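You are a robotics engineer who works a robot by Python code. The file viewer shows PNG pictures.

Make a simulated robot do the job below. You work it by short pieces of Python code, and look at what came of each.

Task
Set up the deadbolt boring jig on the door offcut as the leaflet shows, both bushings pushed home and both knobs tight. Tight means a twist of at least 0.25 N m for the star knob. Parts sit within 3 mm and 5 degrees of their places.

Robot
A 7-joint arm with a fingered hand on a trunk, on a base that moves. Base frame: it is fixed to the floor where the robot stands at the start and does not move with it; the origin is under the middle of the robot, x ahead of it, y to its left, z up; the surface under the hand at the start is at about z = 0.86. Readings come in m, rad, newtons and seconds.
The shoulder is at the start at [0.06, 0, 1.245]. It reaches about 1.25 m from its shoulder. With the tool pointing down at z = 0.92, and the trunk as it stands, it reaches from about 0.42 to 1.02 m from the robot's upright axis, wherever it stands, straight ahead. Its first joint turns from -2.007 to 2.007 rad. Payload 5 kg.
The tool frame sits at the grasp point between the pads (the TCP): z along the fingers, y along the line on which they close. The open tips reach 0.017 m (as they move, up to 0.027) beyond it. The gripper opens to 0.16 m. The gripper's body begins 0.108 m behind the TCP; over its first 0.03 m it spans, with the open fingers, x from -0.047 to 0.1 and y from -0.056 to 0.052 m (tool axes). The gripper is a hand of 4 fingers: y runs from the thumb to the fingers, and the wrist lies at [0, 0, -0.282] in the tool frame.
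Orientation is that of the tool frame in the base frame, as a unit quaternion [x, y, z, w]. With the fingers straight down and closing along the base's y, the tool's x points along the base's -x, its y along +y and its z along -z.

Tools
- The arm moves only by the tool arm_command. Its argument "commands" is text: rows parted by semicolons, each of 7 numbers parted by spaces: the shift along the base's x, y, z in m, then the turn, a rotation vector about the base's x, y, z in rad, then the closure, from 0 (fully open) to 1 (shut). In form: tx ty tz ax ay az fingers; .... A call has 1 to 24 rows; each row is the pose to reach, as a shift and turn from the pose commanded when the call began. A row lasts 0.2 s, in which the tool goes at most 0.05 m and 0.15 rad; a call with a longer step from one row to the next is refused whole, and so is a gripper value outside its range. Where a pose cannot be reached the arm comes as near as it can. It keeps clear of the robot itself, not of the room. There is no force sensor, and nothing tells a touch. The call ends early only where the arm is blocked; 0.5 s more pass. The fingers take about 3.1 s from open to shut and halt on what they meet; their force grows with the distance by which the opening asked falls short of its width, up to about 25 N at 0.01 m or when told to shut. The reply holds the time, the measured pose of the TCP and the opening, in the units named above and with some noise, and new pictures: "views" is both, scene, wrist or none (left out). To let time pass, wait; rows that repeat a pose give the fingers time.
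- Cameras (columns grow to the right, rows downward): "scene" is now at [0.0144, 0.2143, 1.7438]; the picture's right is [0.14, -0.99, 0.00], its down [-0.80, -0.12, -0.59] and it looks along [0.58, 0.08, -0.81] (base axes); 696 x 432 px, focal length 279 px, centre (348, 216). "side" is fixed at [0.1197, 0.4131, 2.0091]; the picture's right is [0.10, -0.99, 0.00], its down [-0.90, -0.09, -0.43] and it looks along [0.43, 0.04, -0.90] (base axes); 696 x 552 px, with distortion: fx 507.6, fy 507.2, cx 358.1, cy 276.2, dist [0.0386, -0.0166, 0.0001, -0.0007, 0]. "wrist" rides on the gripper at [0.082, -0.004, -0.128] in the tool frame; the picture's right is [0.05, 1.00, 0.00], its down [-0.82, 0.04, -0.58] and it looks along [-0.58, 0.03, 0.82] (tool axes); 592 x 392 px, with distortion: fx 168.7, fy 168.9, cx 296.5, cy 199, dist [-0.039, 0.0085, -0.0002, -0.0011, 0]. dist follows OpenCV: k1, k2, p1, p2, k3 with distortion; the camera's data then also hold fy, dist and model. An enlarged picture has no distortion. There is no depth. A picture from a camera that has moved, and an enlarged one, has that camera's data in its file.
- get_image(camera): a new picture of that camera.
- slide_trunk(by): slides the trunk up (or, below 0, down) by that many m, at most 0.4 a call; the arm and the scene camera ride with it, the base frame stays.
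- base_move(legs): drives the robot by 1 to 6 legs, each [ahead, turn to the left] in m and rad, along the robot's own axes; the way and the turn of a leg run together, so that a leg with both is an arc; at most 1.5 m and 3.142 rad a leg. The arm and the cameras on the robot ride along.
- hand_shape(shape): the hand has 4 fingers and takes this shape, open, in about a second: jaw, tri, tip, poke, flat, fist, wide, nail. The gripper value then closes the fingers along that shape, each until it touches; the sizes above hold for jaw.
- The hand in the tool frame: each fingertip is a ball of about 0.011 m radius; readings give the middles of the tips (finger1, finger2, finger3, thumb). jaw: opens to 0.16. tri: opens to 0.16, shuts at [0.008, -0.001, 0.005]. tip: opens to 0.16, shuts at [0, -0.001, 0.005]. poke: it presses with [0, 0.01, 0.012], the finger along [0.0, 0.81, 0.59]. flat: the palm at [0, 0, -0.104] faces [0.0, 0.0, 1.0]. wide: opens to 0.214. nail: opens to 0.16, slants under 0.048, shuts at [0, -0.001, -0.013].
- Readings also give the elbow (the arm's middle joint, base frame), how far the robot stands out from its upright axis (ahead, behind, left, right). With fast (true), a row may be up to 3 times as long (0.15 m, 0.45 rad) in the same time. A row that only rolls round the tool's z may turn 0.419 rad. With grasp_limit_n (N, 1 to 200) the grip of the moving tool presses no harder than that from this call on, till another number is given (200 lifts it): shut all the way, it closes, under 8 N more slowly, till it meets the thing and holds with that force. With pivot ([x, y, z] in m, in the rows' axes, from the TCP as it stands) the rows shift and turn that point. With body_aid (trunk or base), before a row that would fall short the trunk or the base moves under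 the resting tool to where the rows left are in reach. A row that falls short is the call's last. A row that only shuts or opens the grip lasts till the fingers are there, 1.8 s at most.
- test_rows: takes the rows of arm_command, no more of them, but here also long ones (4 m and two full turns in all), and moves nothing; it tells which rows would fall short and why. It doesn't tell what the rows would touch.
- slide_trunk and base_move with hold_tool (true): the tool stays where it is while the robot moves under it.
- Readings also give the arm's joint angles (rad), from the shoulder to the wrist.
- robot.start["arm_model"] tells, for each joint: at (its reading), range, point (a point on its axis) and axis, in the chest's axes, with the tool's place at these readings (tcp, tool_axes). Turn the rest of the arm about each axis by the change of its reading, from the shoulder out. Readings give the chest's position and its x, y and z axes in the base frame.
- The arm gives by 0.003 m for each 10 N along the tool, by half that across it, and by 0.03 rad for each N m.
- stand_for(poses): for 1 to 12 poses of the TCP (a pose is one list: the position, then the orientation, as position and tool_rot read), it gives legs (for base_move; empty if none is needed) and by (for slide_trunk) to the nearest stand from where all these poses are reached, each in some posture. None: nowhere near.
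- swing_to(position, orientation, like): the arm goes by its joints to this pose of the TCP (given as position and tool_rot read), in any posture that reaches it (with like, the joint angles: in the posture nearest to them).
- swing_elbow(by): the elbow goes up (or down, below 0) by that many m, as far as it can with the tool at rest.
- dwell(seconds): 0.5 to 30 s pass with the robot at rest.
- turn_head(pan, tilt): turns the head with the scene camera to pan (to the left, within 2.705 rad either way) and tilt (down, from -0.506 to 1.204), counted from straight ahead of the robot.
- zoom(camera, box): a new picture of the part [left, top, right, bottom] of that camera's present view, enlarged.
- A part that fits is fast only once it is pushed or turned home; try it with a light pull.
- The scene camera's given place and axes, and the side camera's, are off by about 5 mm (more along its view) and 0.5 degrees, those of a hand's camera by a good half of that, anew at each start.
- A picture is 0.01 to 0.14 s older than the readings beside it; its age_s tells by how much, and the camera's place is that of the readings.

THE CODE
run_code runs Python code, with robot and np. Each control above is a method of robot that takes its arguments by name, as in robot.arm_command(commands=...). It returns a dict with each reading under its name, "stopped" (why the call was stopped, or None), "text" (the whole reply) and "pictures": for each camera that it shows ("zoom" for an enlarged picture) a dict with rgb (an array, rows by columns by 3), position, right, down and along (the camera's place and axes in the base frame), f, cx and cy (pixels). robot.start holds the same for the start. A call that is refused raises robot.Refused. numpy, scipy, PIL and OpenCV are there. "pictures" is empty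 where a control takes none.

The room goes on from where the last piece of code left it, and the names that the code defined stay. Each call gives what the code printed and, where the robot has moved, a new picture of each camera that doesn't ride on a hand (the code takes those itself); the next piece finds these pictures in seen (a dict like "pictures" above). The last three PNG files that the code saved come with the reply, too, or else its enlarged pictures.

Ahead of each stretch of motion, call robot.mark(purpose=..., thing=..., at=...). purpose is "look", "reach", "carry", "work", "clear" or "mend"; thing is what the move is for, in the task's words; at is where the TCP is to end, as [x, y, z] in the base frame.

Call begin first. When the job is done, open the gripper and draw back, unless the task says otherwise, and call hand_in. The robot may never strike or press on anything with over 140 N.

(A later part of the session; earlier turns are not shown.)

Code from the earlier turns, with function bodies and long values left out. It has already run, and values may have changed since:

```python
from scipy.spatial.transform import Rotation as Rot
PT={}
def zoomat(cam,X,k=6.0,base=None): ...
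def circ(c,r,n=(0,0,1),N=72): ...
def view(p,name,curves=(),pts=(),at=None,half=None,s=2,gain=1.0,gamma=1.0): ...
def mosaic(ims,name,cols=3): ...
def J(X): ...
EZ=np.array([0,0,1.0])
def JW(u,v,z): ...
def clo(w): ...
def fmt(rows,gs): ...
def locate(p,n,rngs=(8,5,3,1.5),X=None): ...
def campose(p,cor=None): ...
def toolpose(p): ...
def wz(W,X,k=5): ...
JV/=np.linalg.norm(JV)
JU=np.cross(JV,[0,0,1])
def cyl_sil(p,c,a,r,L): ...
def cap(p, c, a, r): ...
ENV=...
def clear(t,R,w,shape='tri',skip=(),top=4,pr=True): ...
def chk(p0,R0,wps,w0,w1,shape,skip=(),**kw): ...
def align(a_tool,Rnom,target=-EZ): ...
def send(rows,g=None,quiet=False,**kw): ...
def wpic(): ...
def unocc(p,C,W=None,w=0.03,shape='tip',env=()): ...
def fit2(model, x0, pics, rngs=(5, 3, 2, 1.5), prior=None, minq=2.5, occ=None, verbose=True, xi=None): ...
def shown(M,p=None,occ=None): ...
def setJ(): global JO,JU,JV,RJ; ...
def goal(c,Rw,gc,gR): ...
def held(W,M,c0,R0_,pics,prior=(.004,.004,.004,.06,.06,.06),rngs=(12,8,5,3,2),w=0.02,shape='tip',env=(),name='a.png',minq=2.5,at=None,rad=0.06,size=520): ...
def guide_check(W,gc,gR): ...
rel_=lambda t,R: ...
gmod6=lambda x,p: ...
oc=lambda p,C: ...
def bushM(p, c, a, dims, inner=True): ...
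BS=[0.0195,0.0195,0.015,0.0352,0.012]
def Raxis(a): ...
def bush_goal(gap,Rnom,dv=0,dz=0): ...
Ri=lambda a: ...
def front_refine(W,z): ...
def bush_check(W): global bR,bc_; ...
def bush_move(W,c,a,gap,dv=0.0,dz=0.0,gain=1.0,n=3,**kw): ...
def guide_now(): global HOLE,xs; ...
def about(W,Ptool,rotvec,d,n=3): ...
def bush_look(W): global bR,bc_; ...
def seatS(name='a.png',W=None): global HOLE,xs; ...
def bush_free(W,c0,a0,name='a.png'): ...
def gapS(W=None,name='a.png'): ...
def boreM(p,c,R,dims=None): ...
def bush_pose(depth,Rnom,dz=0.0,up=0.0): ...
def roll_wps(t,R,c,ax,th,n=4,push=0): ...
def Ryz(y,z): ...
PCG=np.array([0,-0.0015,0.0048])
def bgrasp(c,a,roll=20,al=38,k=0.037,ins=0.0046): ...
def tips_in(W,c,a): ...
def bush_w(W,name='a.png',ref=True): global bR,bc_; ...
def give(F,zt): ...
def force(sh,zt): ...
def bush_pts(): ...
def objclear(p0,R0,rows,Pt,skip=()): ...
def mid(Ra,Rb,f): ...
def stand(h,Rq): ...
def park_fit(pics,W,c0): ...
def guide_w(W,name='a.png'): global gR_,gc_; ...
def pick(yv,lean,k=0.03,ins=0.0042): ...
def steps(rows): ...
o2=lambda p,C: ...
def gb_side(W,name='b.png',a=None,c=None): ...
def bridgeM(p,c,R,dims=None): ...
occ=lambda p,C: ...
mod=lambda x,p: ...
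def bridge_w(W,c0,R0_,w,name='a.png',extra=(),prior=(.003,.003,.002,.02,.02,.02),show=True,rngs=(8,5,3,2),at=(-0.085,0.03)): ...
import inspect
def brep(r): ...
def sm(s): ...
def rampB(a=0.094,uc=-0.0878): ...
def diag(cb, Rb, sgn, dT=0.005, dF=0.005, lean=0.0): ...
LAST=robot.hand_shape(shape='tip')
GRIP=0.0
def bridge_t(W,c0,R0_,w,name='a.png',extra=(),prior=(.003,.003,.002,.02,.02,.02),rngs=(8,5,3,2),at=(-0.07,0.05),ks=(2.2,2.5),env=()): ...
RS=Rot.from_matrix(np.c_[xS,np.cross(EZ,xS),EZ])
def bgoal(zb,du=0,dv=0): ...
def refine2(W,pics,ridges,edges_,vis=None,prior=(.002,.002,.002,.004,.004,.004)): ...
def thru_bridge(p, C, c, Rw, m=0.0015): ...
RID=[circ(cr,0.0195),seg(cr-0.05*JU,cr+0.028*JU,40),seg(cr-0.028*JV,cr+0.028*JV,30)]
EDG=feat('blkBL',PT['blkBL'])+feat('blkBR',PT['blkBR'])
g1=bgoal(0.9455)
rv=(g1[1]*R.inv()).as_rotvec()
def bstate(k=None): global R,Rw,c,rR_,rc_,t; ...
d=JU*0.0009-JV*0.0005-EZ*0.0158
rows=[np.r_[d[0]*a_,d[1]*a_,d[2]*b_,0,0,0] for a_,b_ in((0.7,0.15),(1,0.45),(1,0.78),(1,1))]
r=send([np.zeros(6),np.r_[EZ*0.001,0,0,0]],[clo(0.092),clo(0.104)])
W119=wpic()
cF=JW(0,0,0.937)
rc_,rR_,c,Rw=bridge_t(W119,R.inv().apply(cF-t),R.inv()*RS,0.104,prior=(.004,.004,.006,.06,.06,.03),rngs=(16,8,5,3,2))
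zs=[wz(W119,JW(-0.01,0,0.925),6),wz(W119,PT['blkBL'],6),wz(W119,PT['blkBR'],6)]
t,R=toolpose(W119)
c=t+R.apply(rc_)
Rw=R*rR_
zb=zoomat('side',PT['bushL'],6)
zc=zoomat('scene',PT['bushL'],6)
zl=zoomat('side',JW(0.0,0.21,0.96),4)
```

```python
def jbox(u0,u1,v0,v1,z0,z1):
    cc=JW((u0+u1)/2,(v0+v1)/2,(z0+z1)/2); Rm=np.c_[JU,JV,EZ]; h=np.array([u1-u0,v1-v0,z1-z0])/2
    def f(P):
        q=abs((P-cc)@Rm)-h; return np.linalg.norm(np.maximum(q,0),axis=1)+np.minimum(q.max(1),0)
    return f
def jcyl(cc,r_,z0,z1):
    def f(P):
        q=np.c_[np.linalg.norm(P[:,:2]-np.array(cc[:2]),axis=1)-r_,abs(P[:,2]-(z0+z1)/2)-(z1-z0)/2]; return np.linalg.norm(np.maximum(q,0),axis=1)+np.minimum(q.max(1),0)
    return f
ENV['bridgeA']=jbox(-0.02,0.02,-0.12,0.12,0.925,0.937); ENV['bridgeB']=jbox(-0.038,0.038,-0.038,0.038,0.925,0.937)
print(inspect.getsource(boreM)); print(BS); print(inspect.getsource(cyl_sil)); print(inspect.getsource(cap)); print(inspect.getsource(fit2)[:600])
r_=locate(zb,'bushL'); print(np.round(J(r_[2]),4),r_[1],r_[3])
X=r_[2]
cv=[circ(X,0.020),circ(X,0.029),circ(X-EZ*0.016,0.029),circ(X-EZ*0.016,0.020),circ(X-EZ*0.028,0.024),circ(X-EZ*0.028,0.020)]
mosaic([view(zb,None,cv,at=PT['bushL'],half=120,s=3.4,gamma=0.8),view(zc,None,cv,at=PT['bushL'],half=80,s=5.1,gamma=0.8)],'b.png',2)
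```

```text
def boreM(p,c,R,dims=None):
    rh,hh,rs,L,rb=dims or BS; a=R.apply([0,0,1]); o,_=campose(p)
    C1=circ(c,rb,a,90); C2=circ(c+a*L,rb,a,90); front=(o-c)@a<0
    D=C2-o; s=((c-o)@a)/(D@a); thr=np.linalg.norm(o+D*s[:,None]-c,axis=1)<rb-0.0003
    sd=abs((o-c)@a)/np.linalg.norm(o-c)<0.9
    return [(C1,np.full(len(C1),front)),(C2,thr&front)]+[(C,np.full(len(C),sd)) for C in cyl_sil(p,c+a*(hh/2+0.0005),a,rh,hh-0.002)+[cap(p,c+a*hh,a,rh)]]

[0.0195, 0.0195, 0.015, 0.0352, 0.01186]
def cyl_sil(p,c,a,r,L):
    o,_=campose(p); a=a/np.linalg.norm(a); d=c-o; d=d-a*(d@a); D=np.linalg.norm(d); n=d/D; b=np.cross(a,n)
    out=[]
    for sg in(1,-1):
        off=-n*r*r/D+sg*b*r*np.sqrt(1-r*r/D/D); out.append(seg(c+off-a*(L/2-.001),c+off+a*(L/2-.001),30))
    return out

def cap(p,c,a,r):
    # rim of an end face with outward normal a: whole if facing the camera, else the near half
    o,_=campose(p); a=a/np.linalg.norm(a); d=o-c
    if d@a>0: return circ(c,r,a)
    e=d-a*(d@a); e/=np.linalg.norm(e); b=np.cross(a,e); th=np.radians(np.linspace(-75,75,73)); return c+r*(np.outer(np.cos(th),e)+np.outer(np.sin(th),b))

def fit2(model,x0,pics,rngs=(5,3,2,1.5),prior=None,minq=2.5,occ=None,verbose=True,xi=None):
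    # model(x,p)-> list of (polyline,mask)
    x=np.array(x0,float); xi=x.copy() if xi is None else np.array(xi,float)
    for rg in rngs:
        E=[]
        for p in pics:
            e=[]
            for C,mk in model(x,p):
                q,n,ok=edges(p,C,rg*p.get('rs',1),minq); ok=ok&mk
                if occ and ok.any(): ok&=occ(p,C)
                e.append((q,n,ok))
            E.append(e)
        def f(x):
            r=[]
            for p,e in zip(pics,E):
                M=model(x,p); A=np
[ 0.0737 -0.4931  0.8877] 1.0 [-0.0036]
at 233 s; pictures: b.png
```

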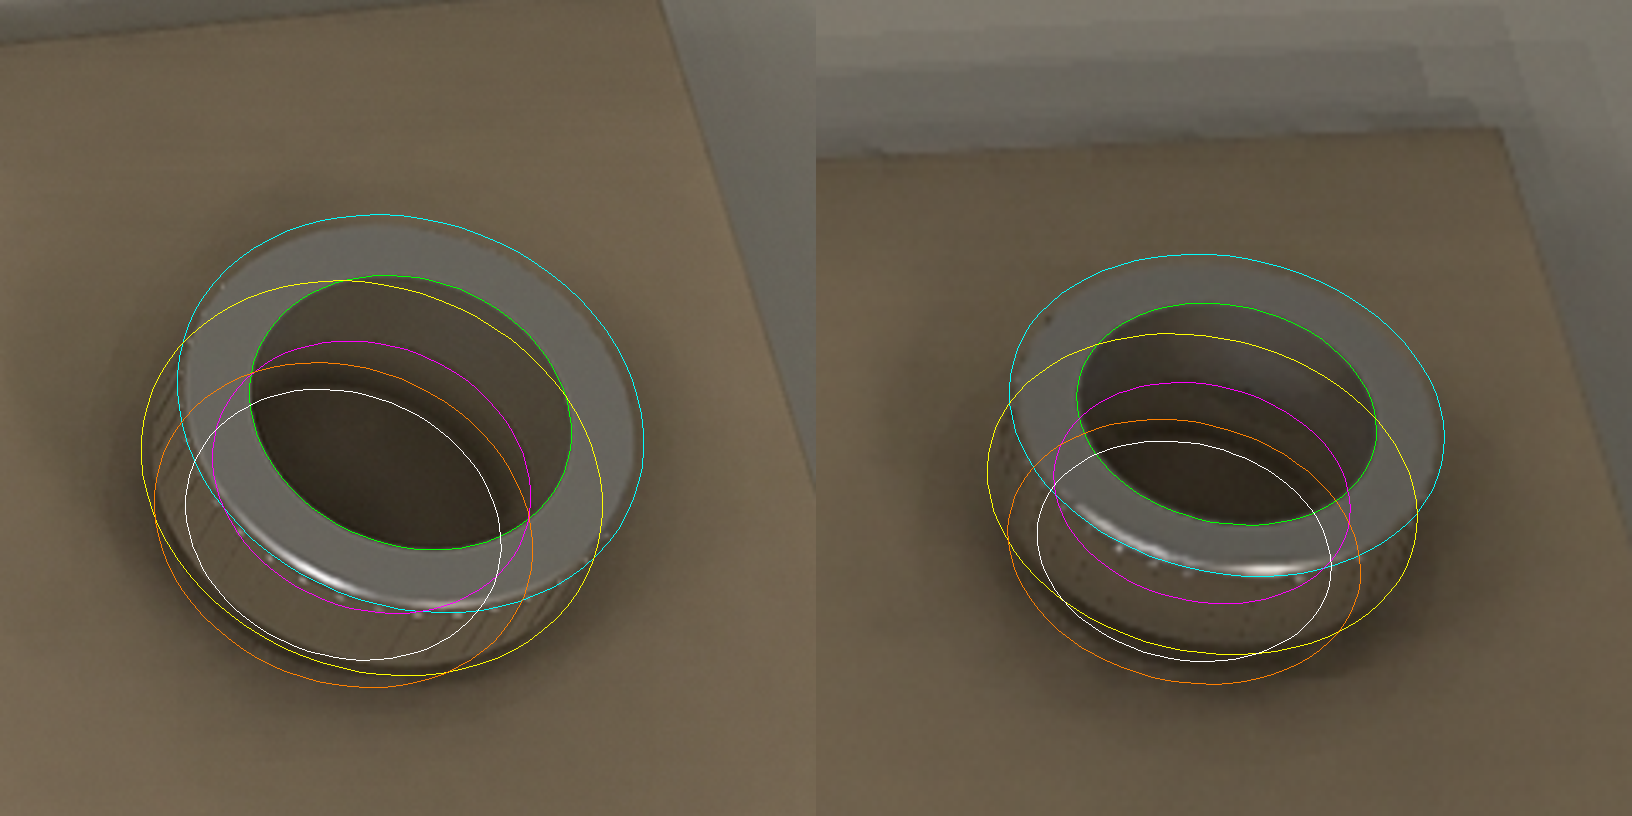

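```python
Rv=Rot.from_rotvec(-JV*np.radians(5))*Rot.from_rotvec(JU*np.radians(1.3))*Ryz(JV,-EZ)
print('z axis',np.round([Rv.apply(EZ)@JU,Rv.apply(EZ)@JV],3))
Xb=PT['bushL']; tgB=Xb-EZ*0.0048-Rv.apply(PCG)
clear(tgB,Rv,0.078,'tip',skip=('bushL',),top=5)
Ra=lambda f:Rot.from_rotvec(EZ*np.radians(148*f))*Ryz(JU*np.cos(np.radians(-58))+JV*np.sin(np.radians(-58)),-EZ)
wps=[(t+EZ*0.035,mid(R,Ra(0.02),0.3)),(JW(-0.012,-0.09,1.0),Ra(0.2)),(JW(-0.015,-0.27,0.99),Ra(0.55)),(JW(0.03,-0.44,0.96),Ra(0.88)),(tgB+EZ*0.04,Rv),(tgB+EZ*0.001,Rv)]
rows=chk(t,R,wps,0.11,0.11,'tip',vmax=0.045,wmax=0.145,blend=0.02); print(steps(rows))
ws=[0.118,0.118,0.118,0.118]+list(np.linspace(0.118,0.080,len(rows)-8))+[0.080]*4
for r_,w2 in zip(rows,ws):
    tt_,RR_=t+r_[:3],Rot.from_rotvec(r_[3:])*R
    print(np.round(J(tt_),3),round(w2,3),clear(tt_,RR_,w2,'tip',pr=False)[:2])
print(robot.test_rows(commands=fmt(rows,[clo(x) for x in ws]))['text'])
```

```text
z axis [0.087 0.023]
[(9.8, 'table', 'th'), (9.9, 'table', 'f1'), (11.6, 'table', 'f2'), (15.2, 'table', 'f3'), (23.4, 'wall', 'back')]
22 rows; least clearance [(6.2, 'bridgeA', 'th', 0), (10.7, 'table', 'th', 21), (15.2, 'guide', 'th', 2)]
(np.float64(0.032371236024310725), 0.14113967121495544)
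[ 0.003 -0.003  0.956] 0.118 [(7.8, 'bridgeA', 'f3'), (7.8, 'bridgeA', 'th')]
[ 0.002 -0.009  0.979] 0.118 [(21.0, 'guide', 'th'), (24.7, 'studR', 'f3')]
[-0.002 -0.032  0.986] 0.118 [(14.0, 'guide', 'th'), (33.8, 'bridgeB', 'th')]
[-0.006 -0.056  0.992] 0.118 [(18.4, 'guide', 'th'), (34.8, 'wall', 'f1')]
[-0.01  -0.081  0.998] 0.118 [(26.8, 'guide', 'th'), (32.5, 'wall', 'f1')]
[-0.012 -0.108  0.999] 0.115 [(30.1, 'wall', 'f1'), (50.4, 'guide', 'th')]
[-0.013 -0.136  0.997] 0.112 [(28.8, 'wall', 'f1'), (44.5, 'wall', 'f3')]
[-0.013 -0.164  0.996] 0.109 [(30.0, 'wall', 'f1'), (37.4, 'wall', 'f3')]
[-0.014 -0.192  0.994] 0.106 [(32.7, 'wall', 'f3'), (33.7, 'wall', 'f1')]
[-0.014 -0.22   0.993] 0.103 [(30.4, 'wall', 'f3'), (39.9, 'wall', 'f1')]
[-0.015 -0.248  0.991] 0.1 [(30.7, 'wall', 'f3'), (48.4, 'wall', 'f1')]
[-0.013 -0.276  0.989] 0.098 [(31.5, 'wall', 'f3'), (57.1, 'wall', 'f1')]
[-0.006 -0.304  0.984] 0.095 [(29.2, 'wall', 'f3'), (62.2, 'wall', 'f1')]
[ 0.002 -0.333  0.979] 0.092 [(28.9, 'wall', 'f3'), (68.6, 'wall', 'f1')]
[ 0.009 -0.361  0.974] 0.089 [(31.0, 'wall', 'f3'), (76.6, 'wall', 'f1')]
[ 0.016 -0.389  0.969] 0.086 [(35.0, 'wall', 'f3'), (70.0, 'wall', 'wrist')]
[ 0.024 -0.417  0.964] 0.083 [(40.9, 'wall', 'f3'), (62.5, 'wall', 'wrist')]
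[ 0.034 -0.444  0.957] 0.08 [(45.8, 'wall', 'f3'), (53.3, 'wall', 'back')]
[ 0.052 -0.467  0.943] 0.08 [(38.4, 'bushL', 'th'), (38.8, 'wall', 'back')]
[ 0.07  -0.488  0.927] 0.08 [(25.3, 'bushL', 'th'), (25.9, 'wall', 'back')]
[ 0.073 -0.492  0.9  ] 0.08 [(9.6, 'bushL', 'th'), (11.8, 'bushL', 'f2')]
[ 0.073 -0.492  0.889] 0.08 [(8.8, 'bushL', 'th'), (10.8, 'bushL', 'f2')]
every row is in reach
fingertips at the last pose, as now bent (base frame): [[0.776, 0.13, 0.885], [0.814, 0.095, 0.884], [0.833, 0.145, 0.89], [0.838, -0.017, 0.884]]
at 233 s; pictures: scene, side
```

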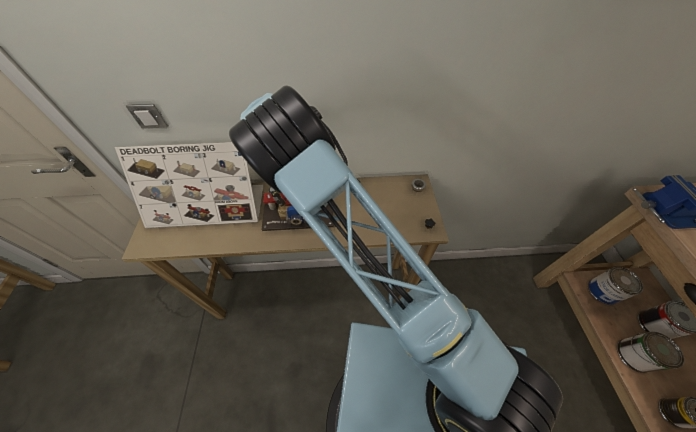

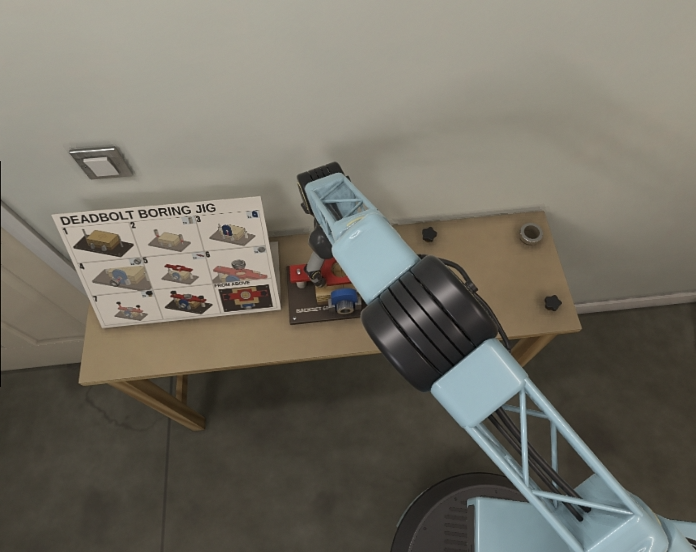

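```python
robot.mark(purpose='reach',thing='large bushing',at=[float(x) for x in tgB])
ws2=[max(x,0.084) for x in ws]
r=send([np.r_[EZ*0.002,0,0,0]]+rows,[clo(0.118)]+[clo(x) for x in ws2])
W120=wpic(); t,R=toolpose(W120)
BL=[0.029,0.016,0.024,0.0275,0.0199]
def bushM(p,c,R,dims=None):
    rh,hh,rs,L,rb=dims or BL; a=R.apply([0,0,1]); o,_=campose(p)   # a points from the top face to the shank
    C1=circ(c,rb,a,90); out=[(C1,np.ones(len(C1),bool))]
    for dz in (L,):
        C2=circ(c+a*dz,rb,a,90); D=C2-o; s=((c-o)@a)/(D@a); out.append((C2,np.linalg.norm(o+D*s[:,None]-c,axis=1)<rb-0.0006))
    C=cap(p,c+a*(hh-0.0004),a,rh-0.0002); out.append((C,np.ones(len(C),bool)))
    C=circ(c+a*0.0004,rh-0.0005,a,90); out.append((C,(C-c)@(o-c)<-0.3*rh*np.linalg.norm(np.cross(o-c,a))))
    return out
Rdn=Rot.from_rotvec([np.pi,0,0])
zw=wz(W120,Xb-EZ*0.008,3.0); zb=zoomat('side',Xb,6)
bc_,bR_,c,Rw=held(W120,bushM,R.inv().apply(Xb-t),R.inv()*Rdn,[zw],prior=(.004,.004,.003,.01,.01,.001),w=0.084,rad=0.05,size=800,rngs=(14,8,5,3,2))
print(np.round(J(c),4),np.round(Rw.apply(EZ),3),'in tool',np.round(bc_,4),'tool',np.round(J(t),4))
tips=t+R.apply(np.array(r['fingertips'])); print([np.round(J(x)-J(c),4) for x in tips])
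```

```text
{'t': 238.0, 'stopped': None, 'position': [0.823, 0.0448, 0.8911], 'tool_rot': [-0.107, 0.993, 0.018, 0.042], 'opening': 0.0846, 'joint angles': [0.098, 0.941, 0.208, 1.553, -0.225, 0.59, -1.583]}
tips [[0.0301, 0.1255, -0.0158], [0.0007, 0.0529, 0.0061], [-0.03, 0.1242, -0.0143], [0.0003, -0.0545, 0.0039]] chest [0.0003, 0.0007, 1.2459]
fit [ 0.0024  0.0015 -0.004   0.0125 -0.0346  0.    ] n [214] med 0.51
[ 0.0764 -0.4923  0.8837] [ 0.035  0.013 -0.999] in tool [-0.0015 -0.0041  0.0069] tool [ 0.0743 -0.4884  0.8906]
[array([-0.0339,  0.1289,  0.0233]), array([-0.0024,  0.0569,  0.0021]), array([0.0261, 0.1277, 0.027 ]), array([-0.0019, -0.0505,  0.0015])]
at 238 s; pictures: scene, side, a.png
```

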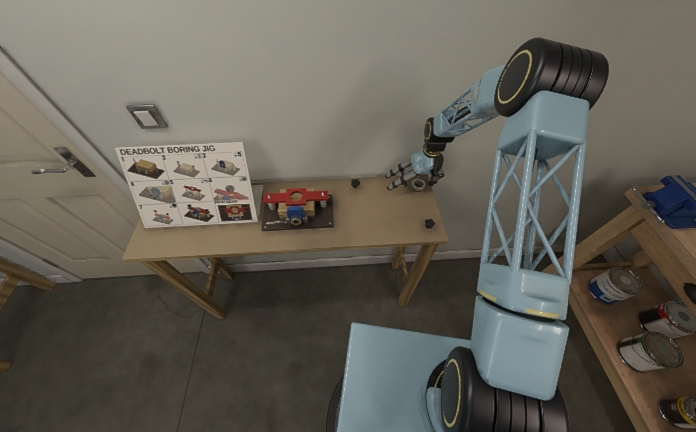

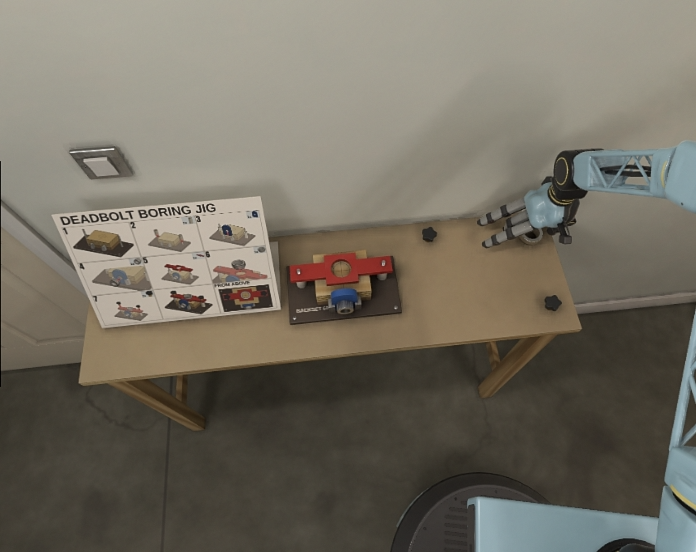

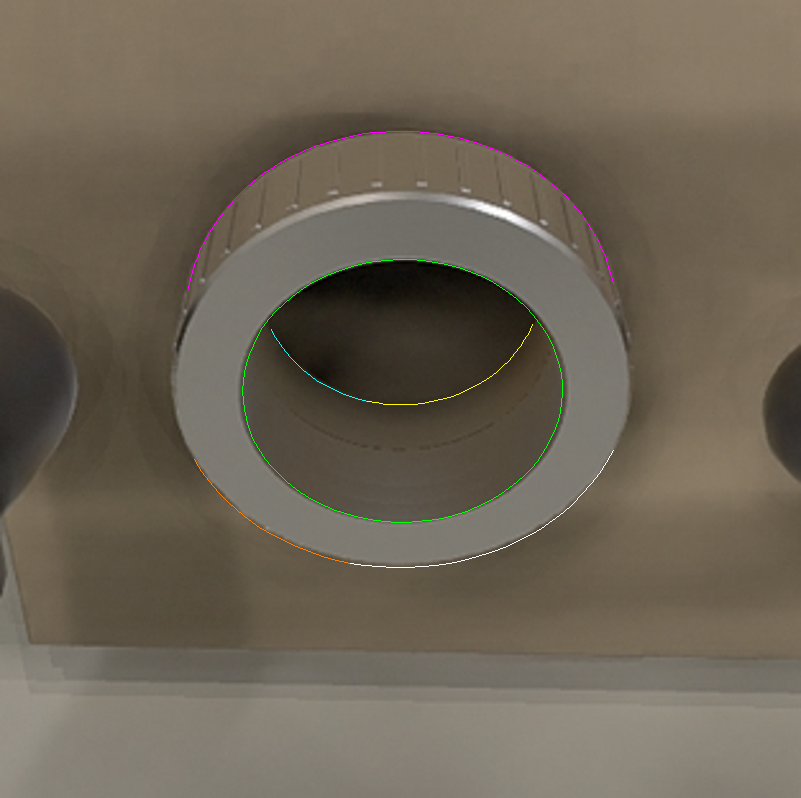

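```python
mod=lambda x,p:bushM(p,Xb+x[:3],Rdn,[x[3],x[4],0.024,x[5],0.020])
x=fit2(mod,[0,0,0,0.028,0.016,0.0275],[zw],rngs=(14,8,5,3,2),prior=[.004,.004,.004,.002,.002,.002],occ=lambda p,C:unocc(p,C,W120,0.084,'tip'))
c=Xb+x[:3]; print(np.round(J(c),4),x[3:]); print([np.round(J(q)-J(c),4) for q in tips])
view(zw,'a.png',shown(mod(x,zw))+[circ(c+[0,0,-0.016],0.02)],at=Xb,half=170,s=2.5,gamma=0.7)
```

```text
fit [ 0.0004  0.001  -0.001   0.0283  0.0157  0.0267] n [216] med 0.1
[ 0.0744 -0.4924  0.8867] [0.0283 0.0157 0.0267]
[array([-0.0319,  0.129 ,  0.0204]), array([-0.0004,  0.057 , -0.0008]), array([0.0281, 0.1278, 0.0241]), array([ 0.0001, -0.0504, -0.0015])]
at 238 s; pictures: a.png
```

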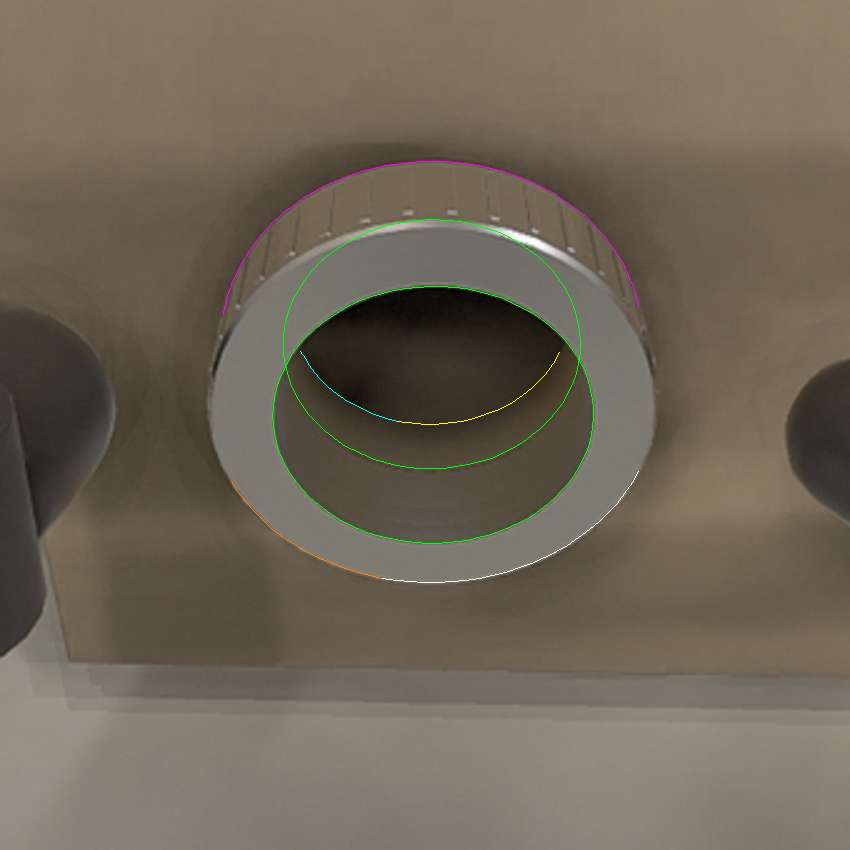

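```python
BL=[0.0283,0.0157,0.024,0.0267,0.020]
d=-JV*0.0033-EZ*0.0046+JU*0.0002
rows=[np.r_[d*a_,0,0,0] for a_ in(0.5,1,1)]
r=send(rows,[clo(0.074),clo(0.064),clo(0.044)],grasp_limit_n=200)
def bushstate(env=(),prior=(.004,.004,.004,.06,.06,.001),extra=(),w=0.054):
    global t,R,c,Rw,bc_,bR_
    W=wpic(); t,R=toolpose(W); zw=wz(W,t+R.apply(bc_)-EZ*0.008,3.0)
    bc_,bR_,c,Rw=held(W,bushM,bc_,bR_,[zw]+list(extra),prior=prior,w=w,rad=0.05,size=800,rngs=(14,8,5,3,2),env=env)
    a=Rw.apply(EZ); print('top',np.round(J(c),4),'axis deg (u,v)',np.round(np.degrees([a@JU,a@JV]),2),'in tool',np.round(bc_,4),'tool',np.round(J(t),4))
    tips=t+R.apply(np.array(LAST['fingertips'])); print([np.round(J(x)-J(c),4) for x in tips[[1,3]]])
    return W
bc_=R.inv().apply(c-t-d); bR_=R.inv()*Rdn
W121=bushstate()
```

```text
{'t': 240.2, 'stopped': None, 'position': [0.8252, 0.0409, 0.885], 'tool_rot': [-0.106, 0.993, 0.018, 0.042], 'opening': 0.0497, 'joint angles': [0.099, 0.949, 0.206, 1.546, -0.227, 0.586, -1.583]}
tips [[0.0303, 0.1073, -0.0007], [0.0003, 0.0347, 0.0059], [-0.0298, 0.1101, -0.003], [0.0006, -0.0369, 0.0045]] chest [0.0004, 0.0009, 1.2459]
fit [-0.001  -0.0006  0.001   0.0013 -0.0018  0.    ] n [216] med 0.06
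top [ 0.0741 -0.4937  0.8867] axis deg (u,v) [-0.02 -0.02] in tool [ 0.001  -0.001  -0.0018] tool [ 0.0753 -0.4926  0.885 ]
[array([ 0.0014,  0.0359, -0.0067]), array([ 0.001 , -0.0357, -0.0072])]
at 240 s; pictures: scene, side, a.png
```

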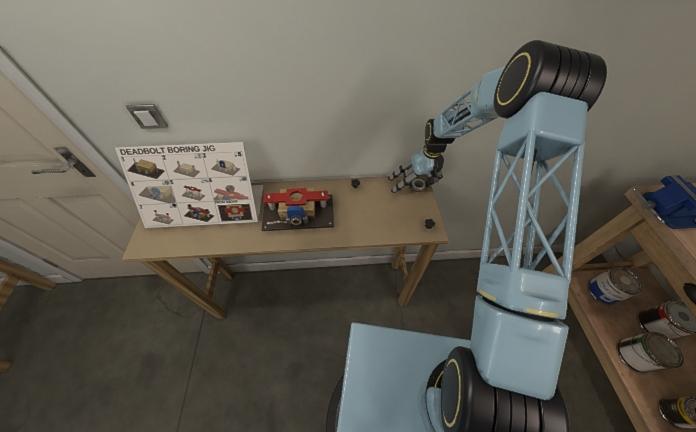

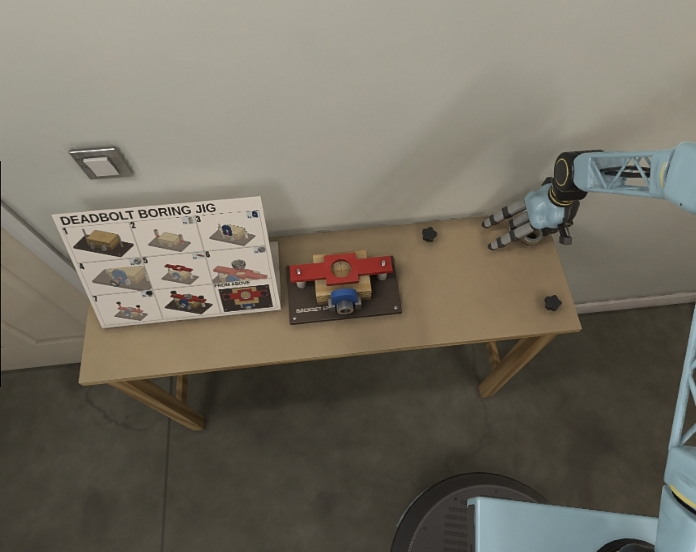

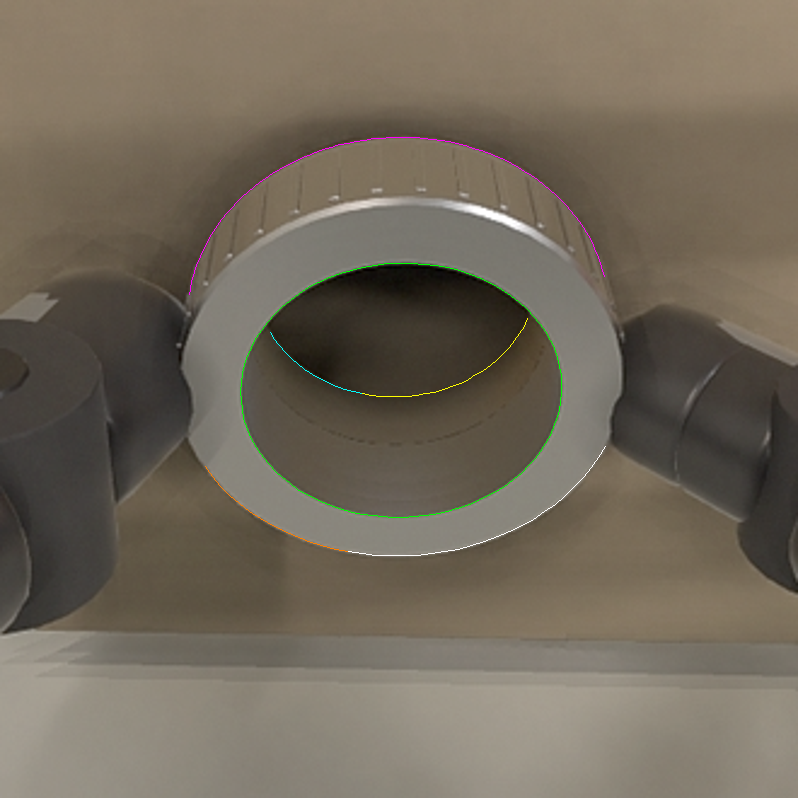

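```python
zS=zoomat('side',JW(0,0,0.937),5)
xb=fit2(lambda x,p:bridgeM(p,cF+np.r_[x[:2],0],Rot.from_rotvec(EZ*x[2])*RS),np.zeros(3),[zS],rngs=(6,4,3,2)); cH=cF+np.r_[xb[:2],0]; print(np.round(J(cH),4))
view(zS,'a.png',shown(bridgeM(zS,cH,Rot.from_rotvec(EZ*xb[2])*RS)),s=1.8,gamma=0.8)
def ugoal(top,Rn=None):
    Rg=align(bR_.apply(EZ),R if Rn is None else Rn); return np.array(top)-Rg.apply(bc_),Rg
g1=ugoal(np.r_[cH[:2],0.937+0.007+0.0267])
wps=[(t+EZ*0.03,R),ugoal(JW(0.055,-0.40,0.975)),ugoal(JW(0.02,-0.2,0.998)),ugoal(JW(0.002,-0.04,0.998)),ugoal(JW(0.0,-0.003,0.988)),g1]
rows=chk(t,R,wps,0.05,0.05,'tip',skip=('bushL',),vmax=0.04,blend=0.025); print(steps(rows))
Pl=np.r_[circ([0,0,0.0267],0.024,(0,0,1),24),circ([0,0,0.016],0.0283,(0,0,1),24)]
objclear(t,R,rows,bc_+bR_.apply(Pl),skip=('bushL',))
print([clear(t+r_[:3],Rot.from_rotvec(r_[3:])*R,0.05,'tip',skip=('bushL',),pr=False)[0] for r_ in rows])
print(robot.test_rows(commands=fmt(rows,[GRIP]*len(rows)))['text'])
```

```text
fit [ 0.0005  0.0008 -0.0008] n [277] med 0.17
[0.0007 0.0007 0.937 ]
17 rows; least clearance [(14.4, 'bridgeA', 'th', 16), (16.7, 'table', 'th', 0), (20.8, 'studL', 'f1', 15)]
(np.float64(0.03756175972309881), 0.00015829350760042257)
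object [(9.3, 'table'), (32.5, 'table'), (53.5, 'table'), (66.1, 'wall'), (72.6, 'wall'), (79.0, 'wall'), (85.5, 'wall'), (80.2, 'knob1'), (81.1, 'knob1'), (72.1, 'bridgeA'), (43.6, 'bridgeA'), (21.5, 'studR'), (22.6, 'studR'), (24.1, 'studR'), (29.2, 'bridgeA'), (14.2, 'bridgeA'), (7.0, 'bridgeA')]
[(16.7, 'table', 'th'), (23.0, 'wall', 'back'), (29.0, 'wall', 'back'), (35.5, 'wall', 'back'), (41.9, 'wall', 'back'), (48.4, 'wall', 'back'), (54.9, 'wall', 'back'), (61.4, 'wall', 'back'), (46.5, 'studR', 'f1'), (28.7, 'studR', 'f1'), (32.3, 'studR', 'f1'), (30.1, 'studR', 'f2'), (37.4, 'studR', 'th'), (27.4, 'studR', 'th'), (36.6, 'bridgeA', 'th'), (20.8, 'studL', 'f1'), (14.4, 'bridgeA', 'th')]
every row is in reach
fingertips at the last pose, as now bent (base frame): [[0.596, 0.607, 0.97], [0.642, 0.542, 0.964], [0.654, 0.621, 0.977], [0.657, 0.472, 0.964]]
at 240 s; pictures: scene, side, a.png
```

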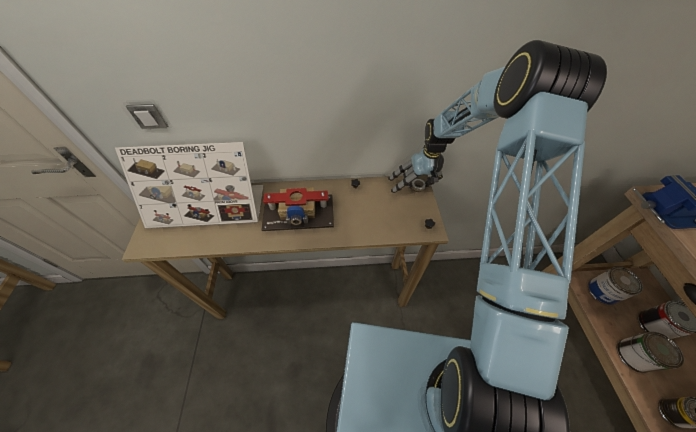

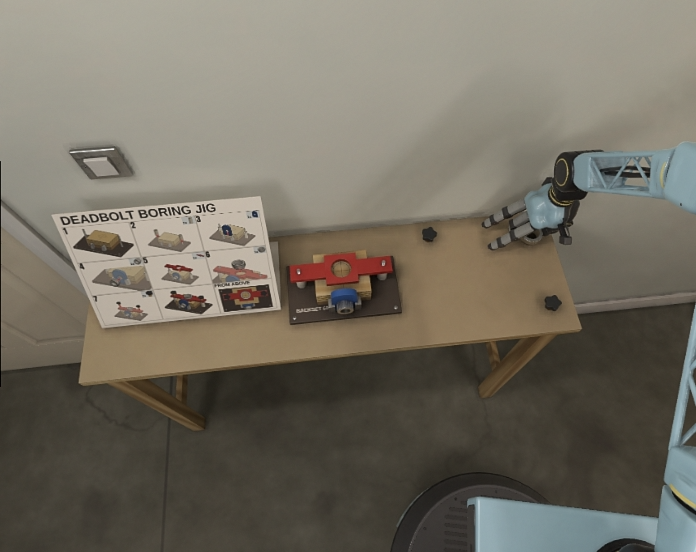

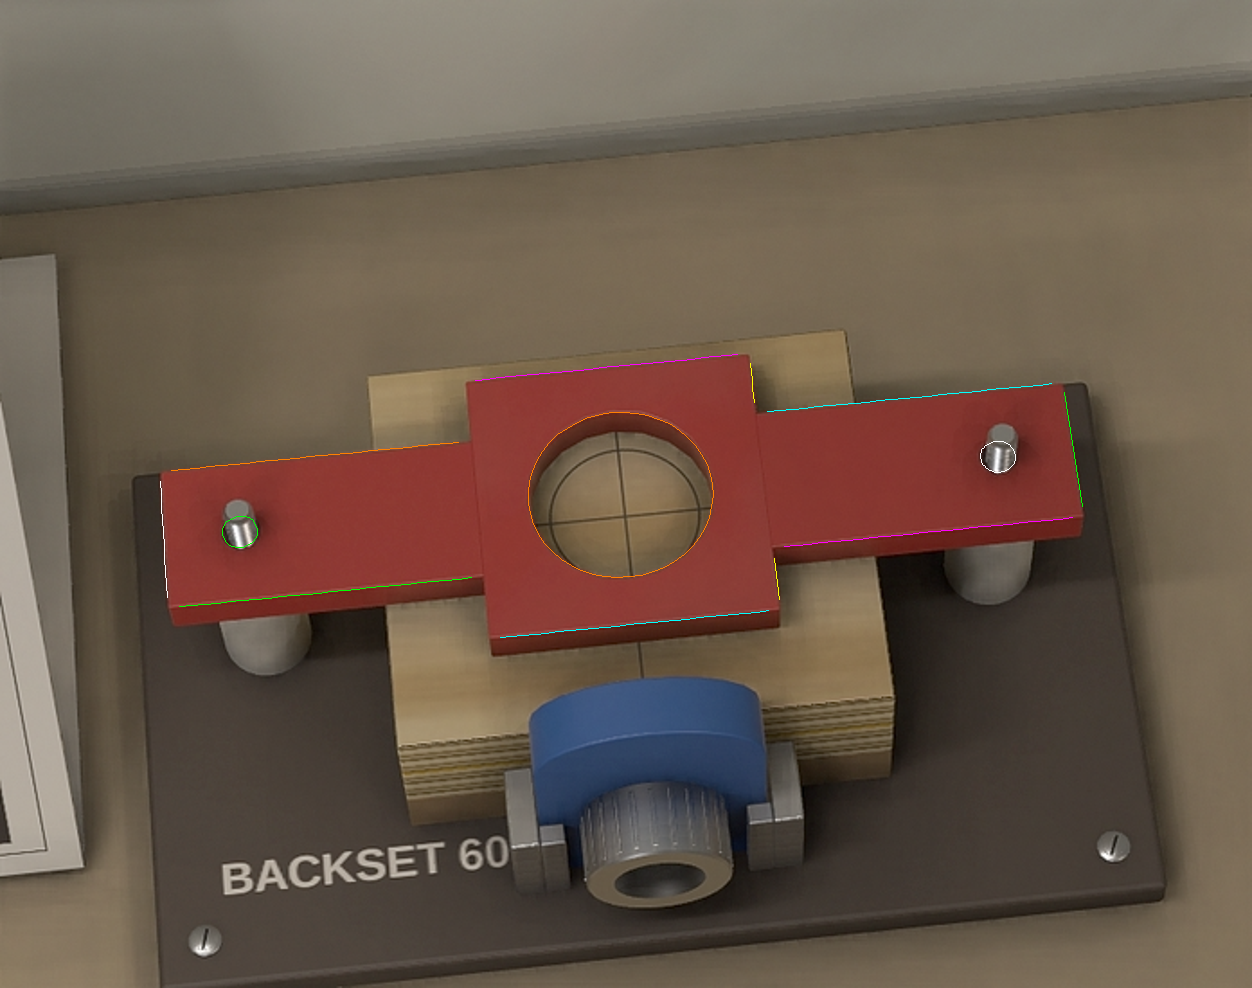

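```python
robot.mark(purpose='carry',thing='large bushing',at=[float(x) for x in g1[0]-EZ*0.013])
rows2=[np.r_[EZ*0.002,0,0,0]]+rows
r=send(rows2,clo(0.040))
W122=bushstate()
def occ_bush(p,C,c,a,m=0.001):
    o,_=campose(p); ok=np.ones(len(C),bool)
    for h_,r_ in((0,0.0283),(0.008,0.0283),(0.016,0.0283),(0.0267,0.024)):
        cc=c+a*h_; D=C-o; s=((cc-o)@a)/(D@a); ok&=~((np.linalg.norm(o+D*s[:,None]-cc,axis=1)<r_+m)&(s<1))
    return ok
def bridge_seen(W,w=0.054,name='b.png',free=False,c0=None):
    c0=cH if c0 is None else c0
    pics=[wz(W,c0+JV*0.035,2.2),wz(W,c0-JV*0.035,2.2)]; a=Rw.apply(EZ)
    occ=lambda p,C:unocc(p,C,W,w,'tip',('guide',))&occ_bush(p,C,c,a)
    mod=lambda x,p:bridgeM(p,c0+x[:3],Rot.from_rotvec(x[3:])*RS)
    x=fit2(mod,np.zeros(6),pics,rngs=(12,8,5,3,2),prior=[.003,.003,.003]+[.03 if free else .002]*2+[.01],occ=occ)
    if name: mosaic([view(p,None,shown(mod(x,p),p,occ),s=920/p['rgb'].shape[1],gamma=0.7) for p in pics],name,2)
    return c0+x[:3],Rot.from_rotvec(x[3:])*RS
hc,hR=bridge_seen(W122); a=Rw.apply(EZ)
print('hole',np.round(J(hc),4),'shank end - hole',np.round(J(c+a*0.0267)-J(hc),4))
```

```text
{'t': 244.2, 'stopped': None, 'position': [0.6502, 0.5092, 0.971], 'tool_rot': [-0.106, 0.993, 0.016, 0.04], 'opening': 0.0485, 'joint angles': [-0.604, 0.841, 0.171, 1.522, -0.227, 0.71, -0.902]}
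tips [[0.0304, 0.0993, 0.0028], [0.0003, 0.0347, 0.0059], [-0.0301, 0.0946, 0.0054], [0.0006, -0.0369, 0.0045]] chest [0.0005, 0.0014, 1.2457]
fit [-0.     -0.     -0.0002 -0.0032 -0.0074  0.    ] n [237] med 0.17
top [ 0.0034 -0.0002  0.9708] axis deg (u,v) [ 0.36 -0.49] in tool [ 0.0011 -0.001  -0.0017] tool [0.0047 0.0009 0.9693]
[array([ 0.0014,  0.0359, -0.0067]), array([ 0.001 , -0.0357, -0.0069])]
fit [ 0.0011 -0.0004 -0.0015 -0.0028  0.0001 -0.0019] n [168, 196] med 0.19
hole [0.0017 0.     0.9355] shank end - hole [ 0.0019 -0.0004  0.0087]
at 244 s; pictures: scene, side, a.png, b.png
```

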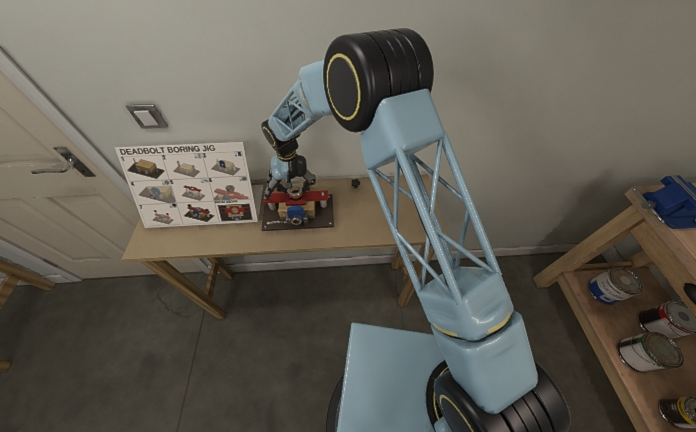

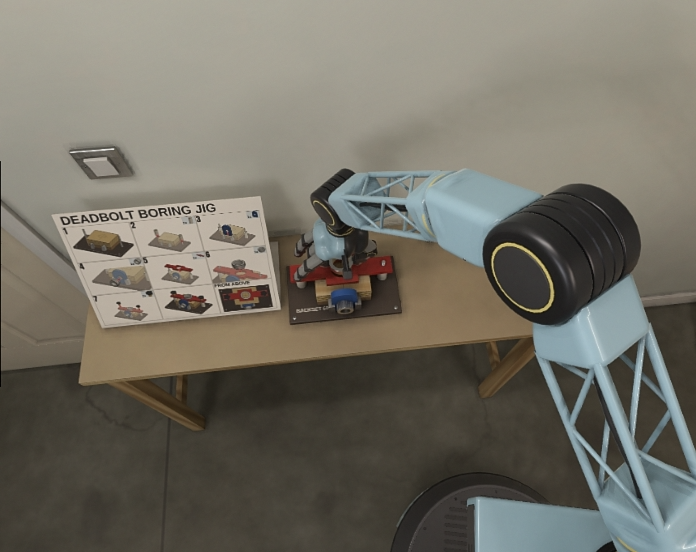

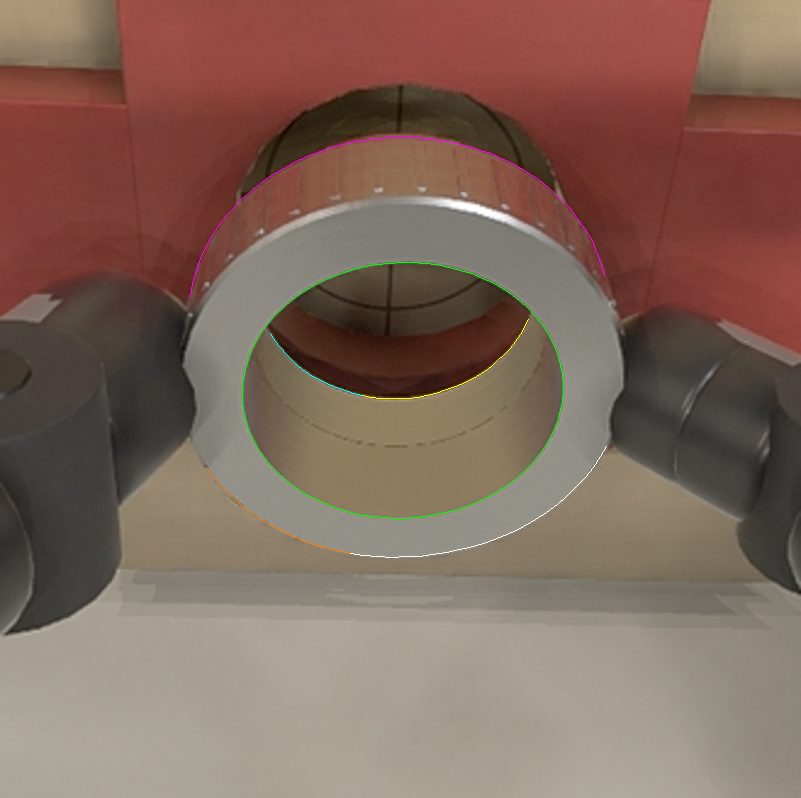

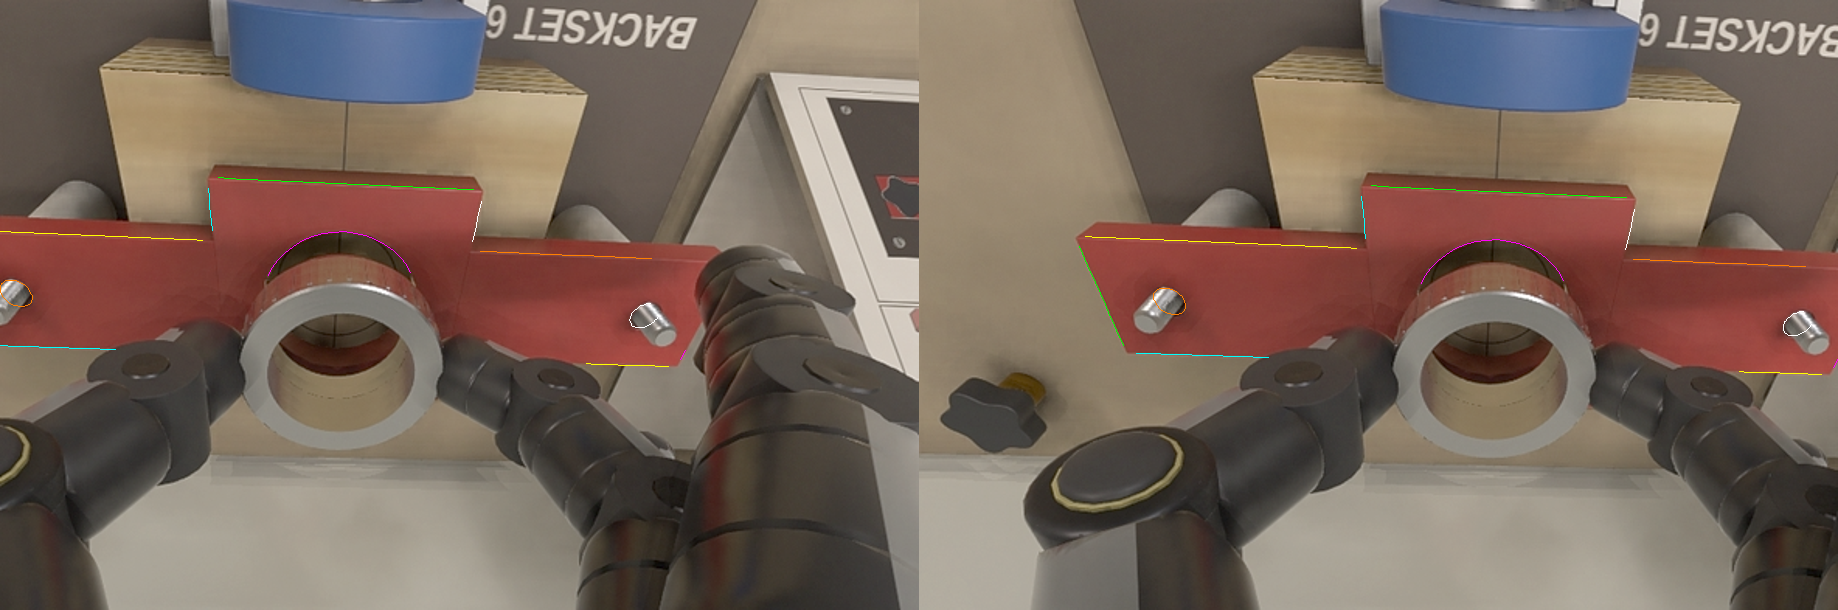

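```python
d=-JU*0.0017+JV*0.0004-EZ*0.0145
rv=(align(bR_.apply(EZ),R)*R.inv()).as_rotvec()*0.7
rows=[np.r_[d[0]*a_,d[1]*a_,d[2]*b_,rv*a_] for a_,b_ in((0.7,0.12),(1,0.35),(1,0.6),(1,0.82),(1,1))]
r=send(rows)
W123=bushstate()
hc,hR=bridge_seen(W123); a=Rw.apply(EZ)
print('hole',np.round(J(hc),4),'shank end - hole',np.round(J(c+a*0.0267)-J(hc),4))
```

```text
{'t': 245.6, 'stopped': None, 'position': [0.6482, 0.5084, 0.9578], 'tool_rot': [-0.106, 0.993, 0.022, 0.041], 'opening': 0.0486, 'joint angles': [-0.611, 0.853, 0.157, 1.536, -0.208, 0.677, -0.916]}
tips [[0.0304, 0.0993, 0.0028], [0.0003, 0.0347, 0.0059], [-0.0301, 0.0946, 0.0054], [0.0006, -0.0369, 0.0045]] chest [0.0003, 0.0001, 1.2447]
fit [ 0.0013  0.0003  0.0005 -0.0349  0.1543  0.    ] n [231] med 0.13
top [0.0028 0.0007 0.9586] axis deg (u,v) [-8.6   0.11] in tool [-0.0003 -0.001  -0.002 ] tool [0.0027 0.0017 0.9566]
[array([-0.    ,  0.0359, -0.0067]), array([-0.0003, -0.0357, -0.0078])]
fit [-0.0004 -0.0001 -0.0005 -0.0006 -0.0001 -0.0003] n [129, 172] med 0.28
hole [0.0002 0.0007 0.9365] shank end - hole [-0.0014  0.     -0.0043]
at 246 s; pictures: scene, side, a.png, b.png
```

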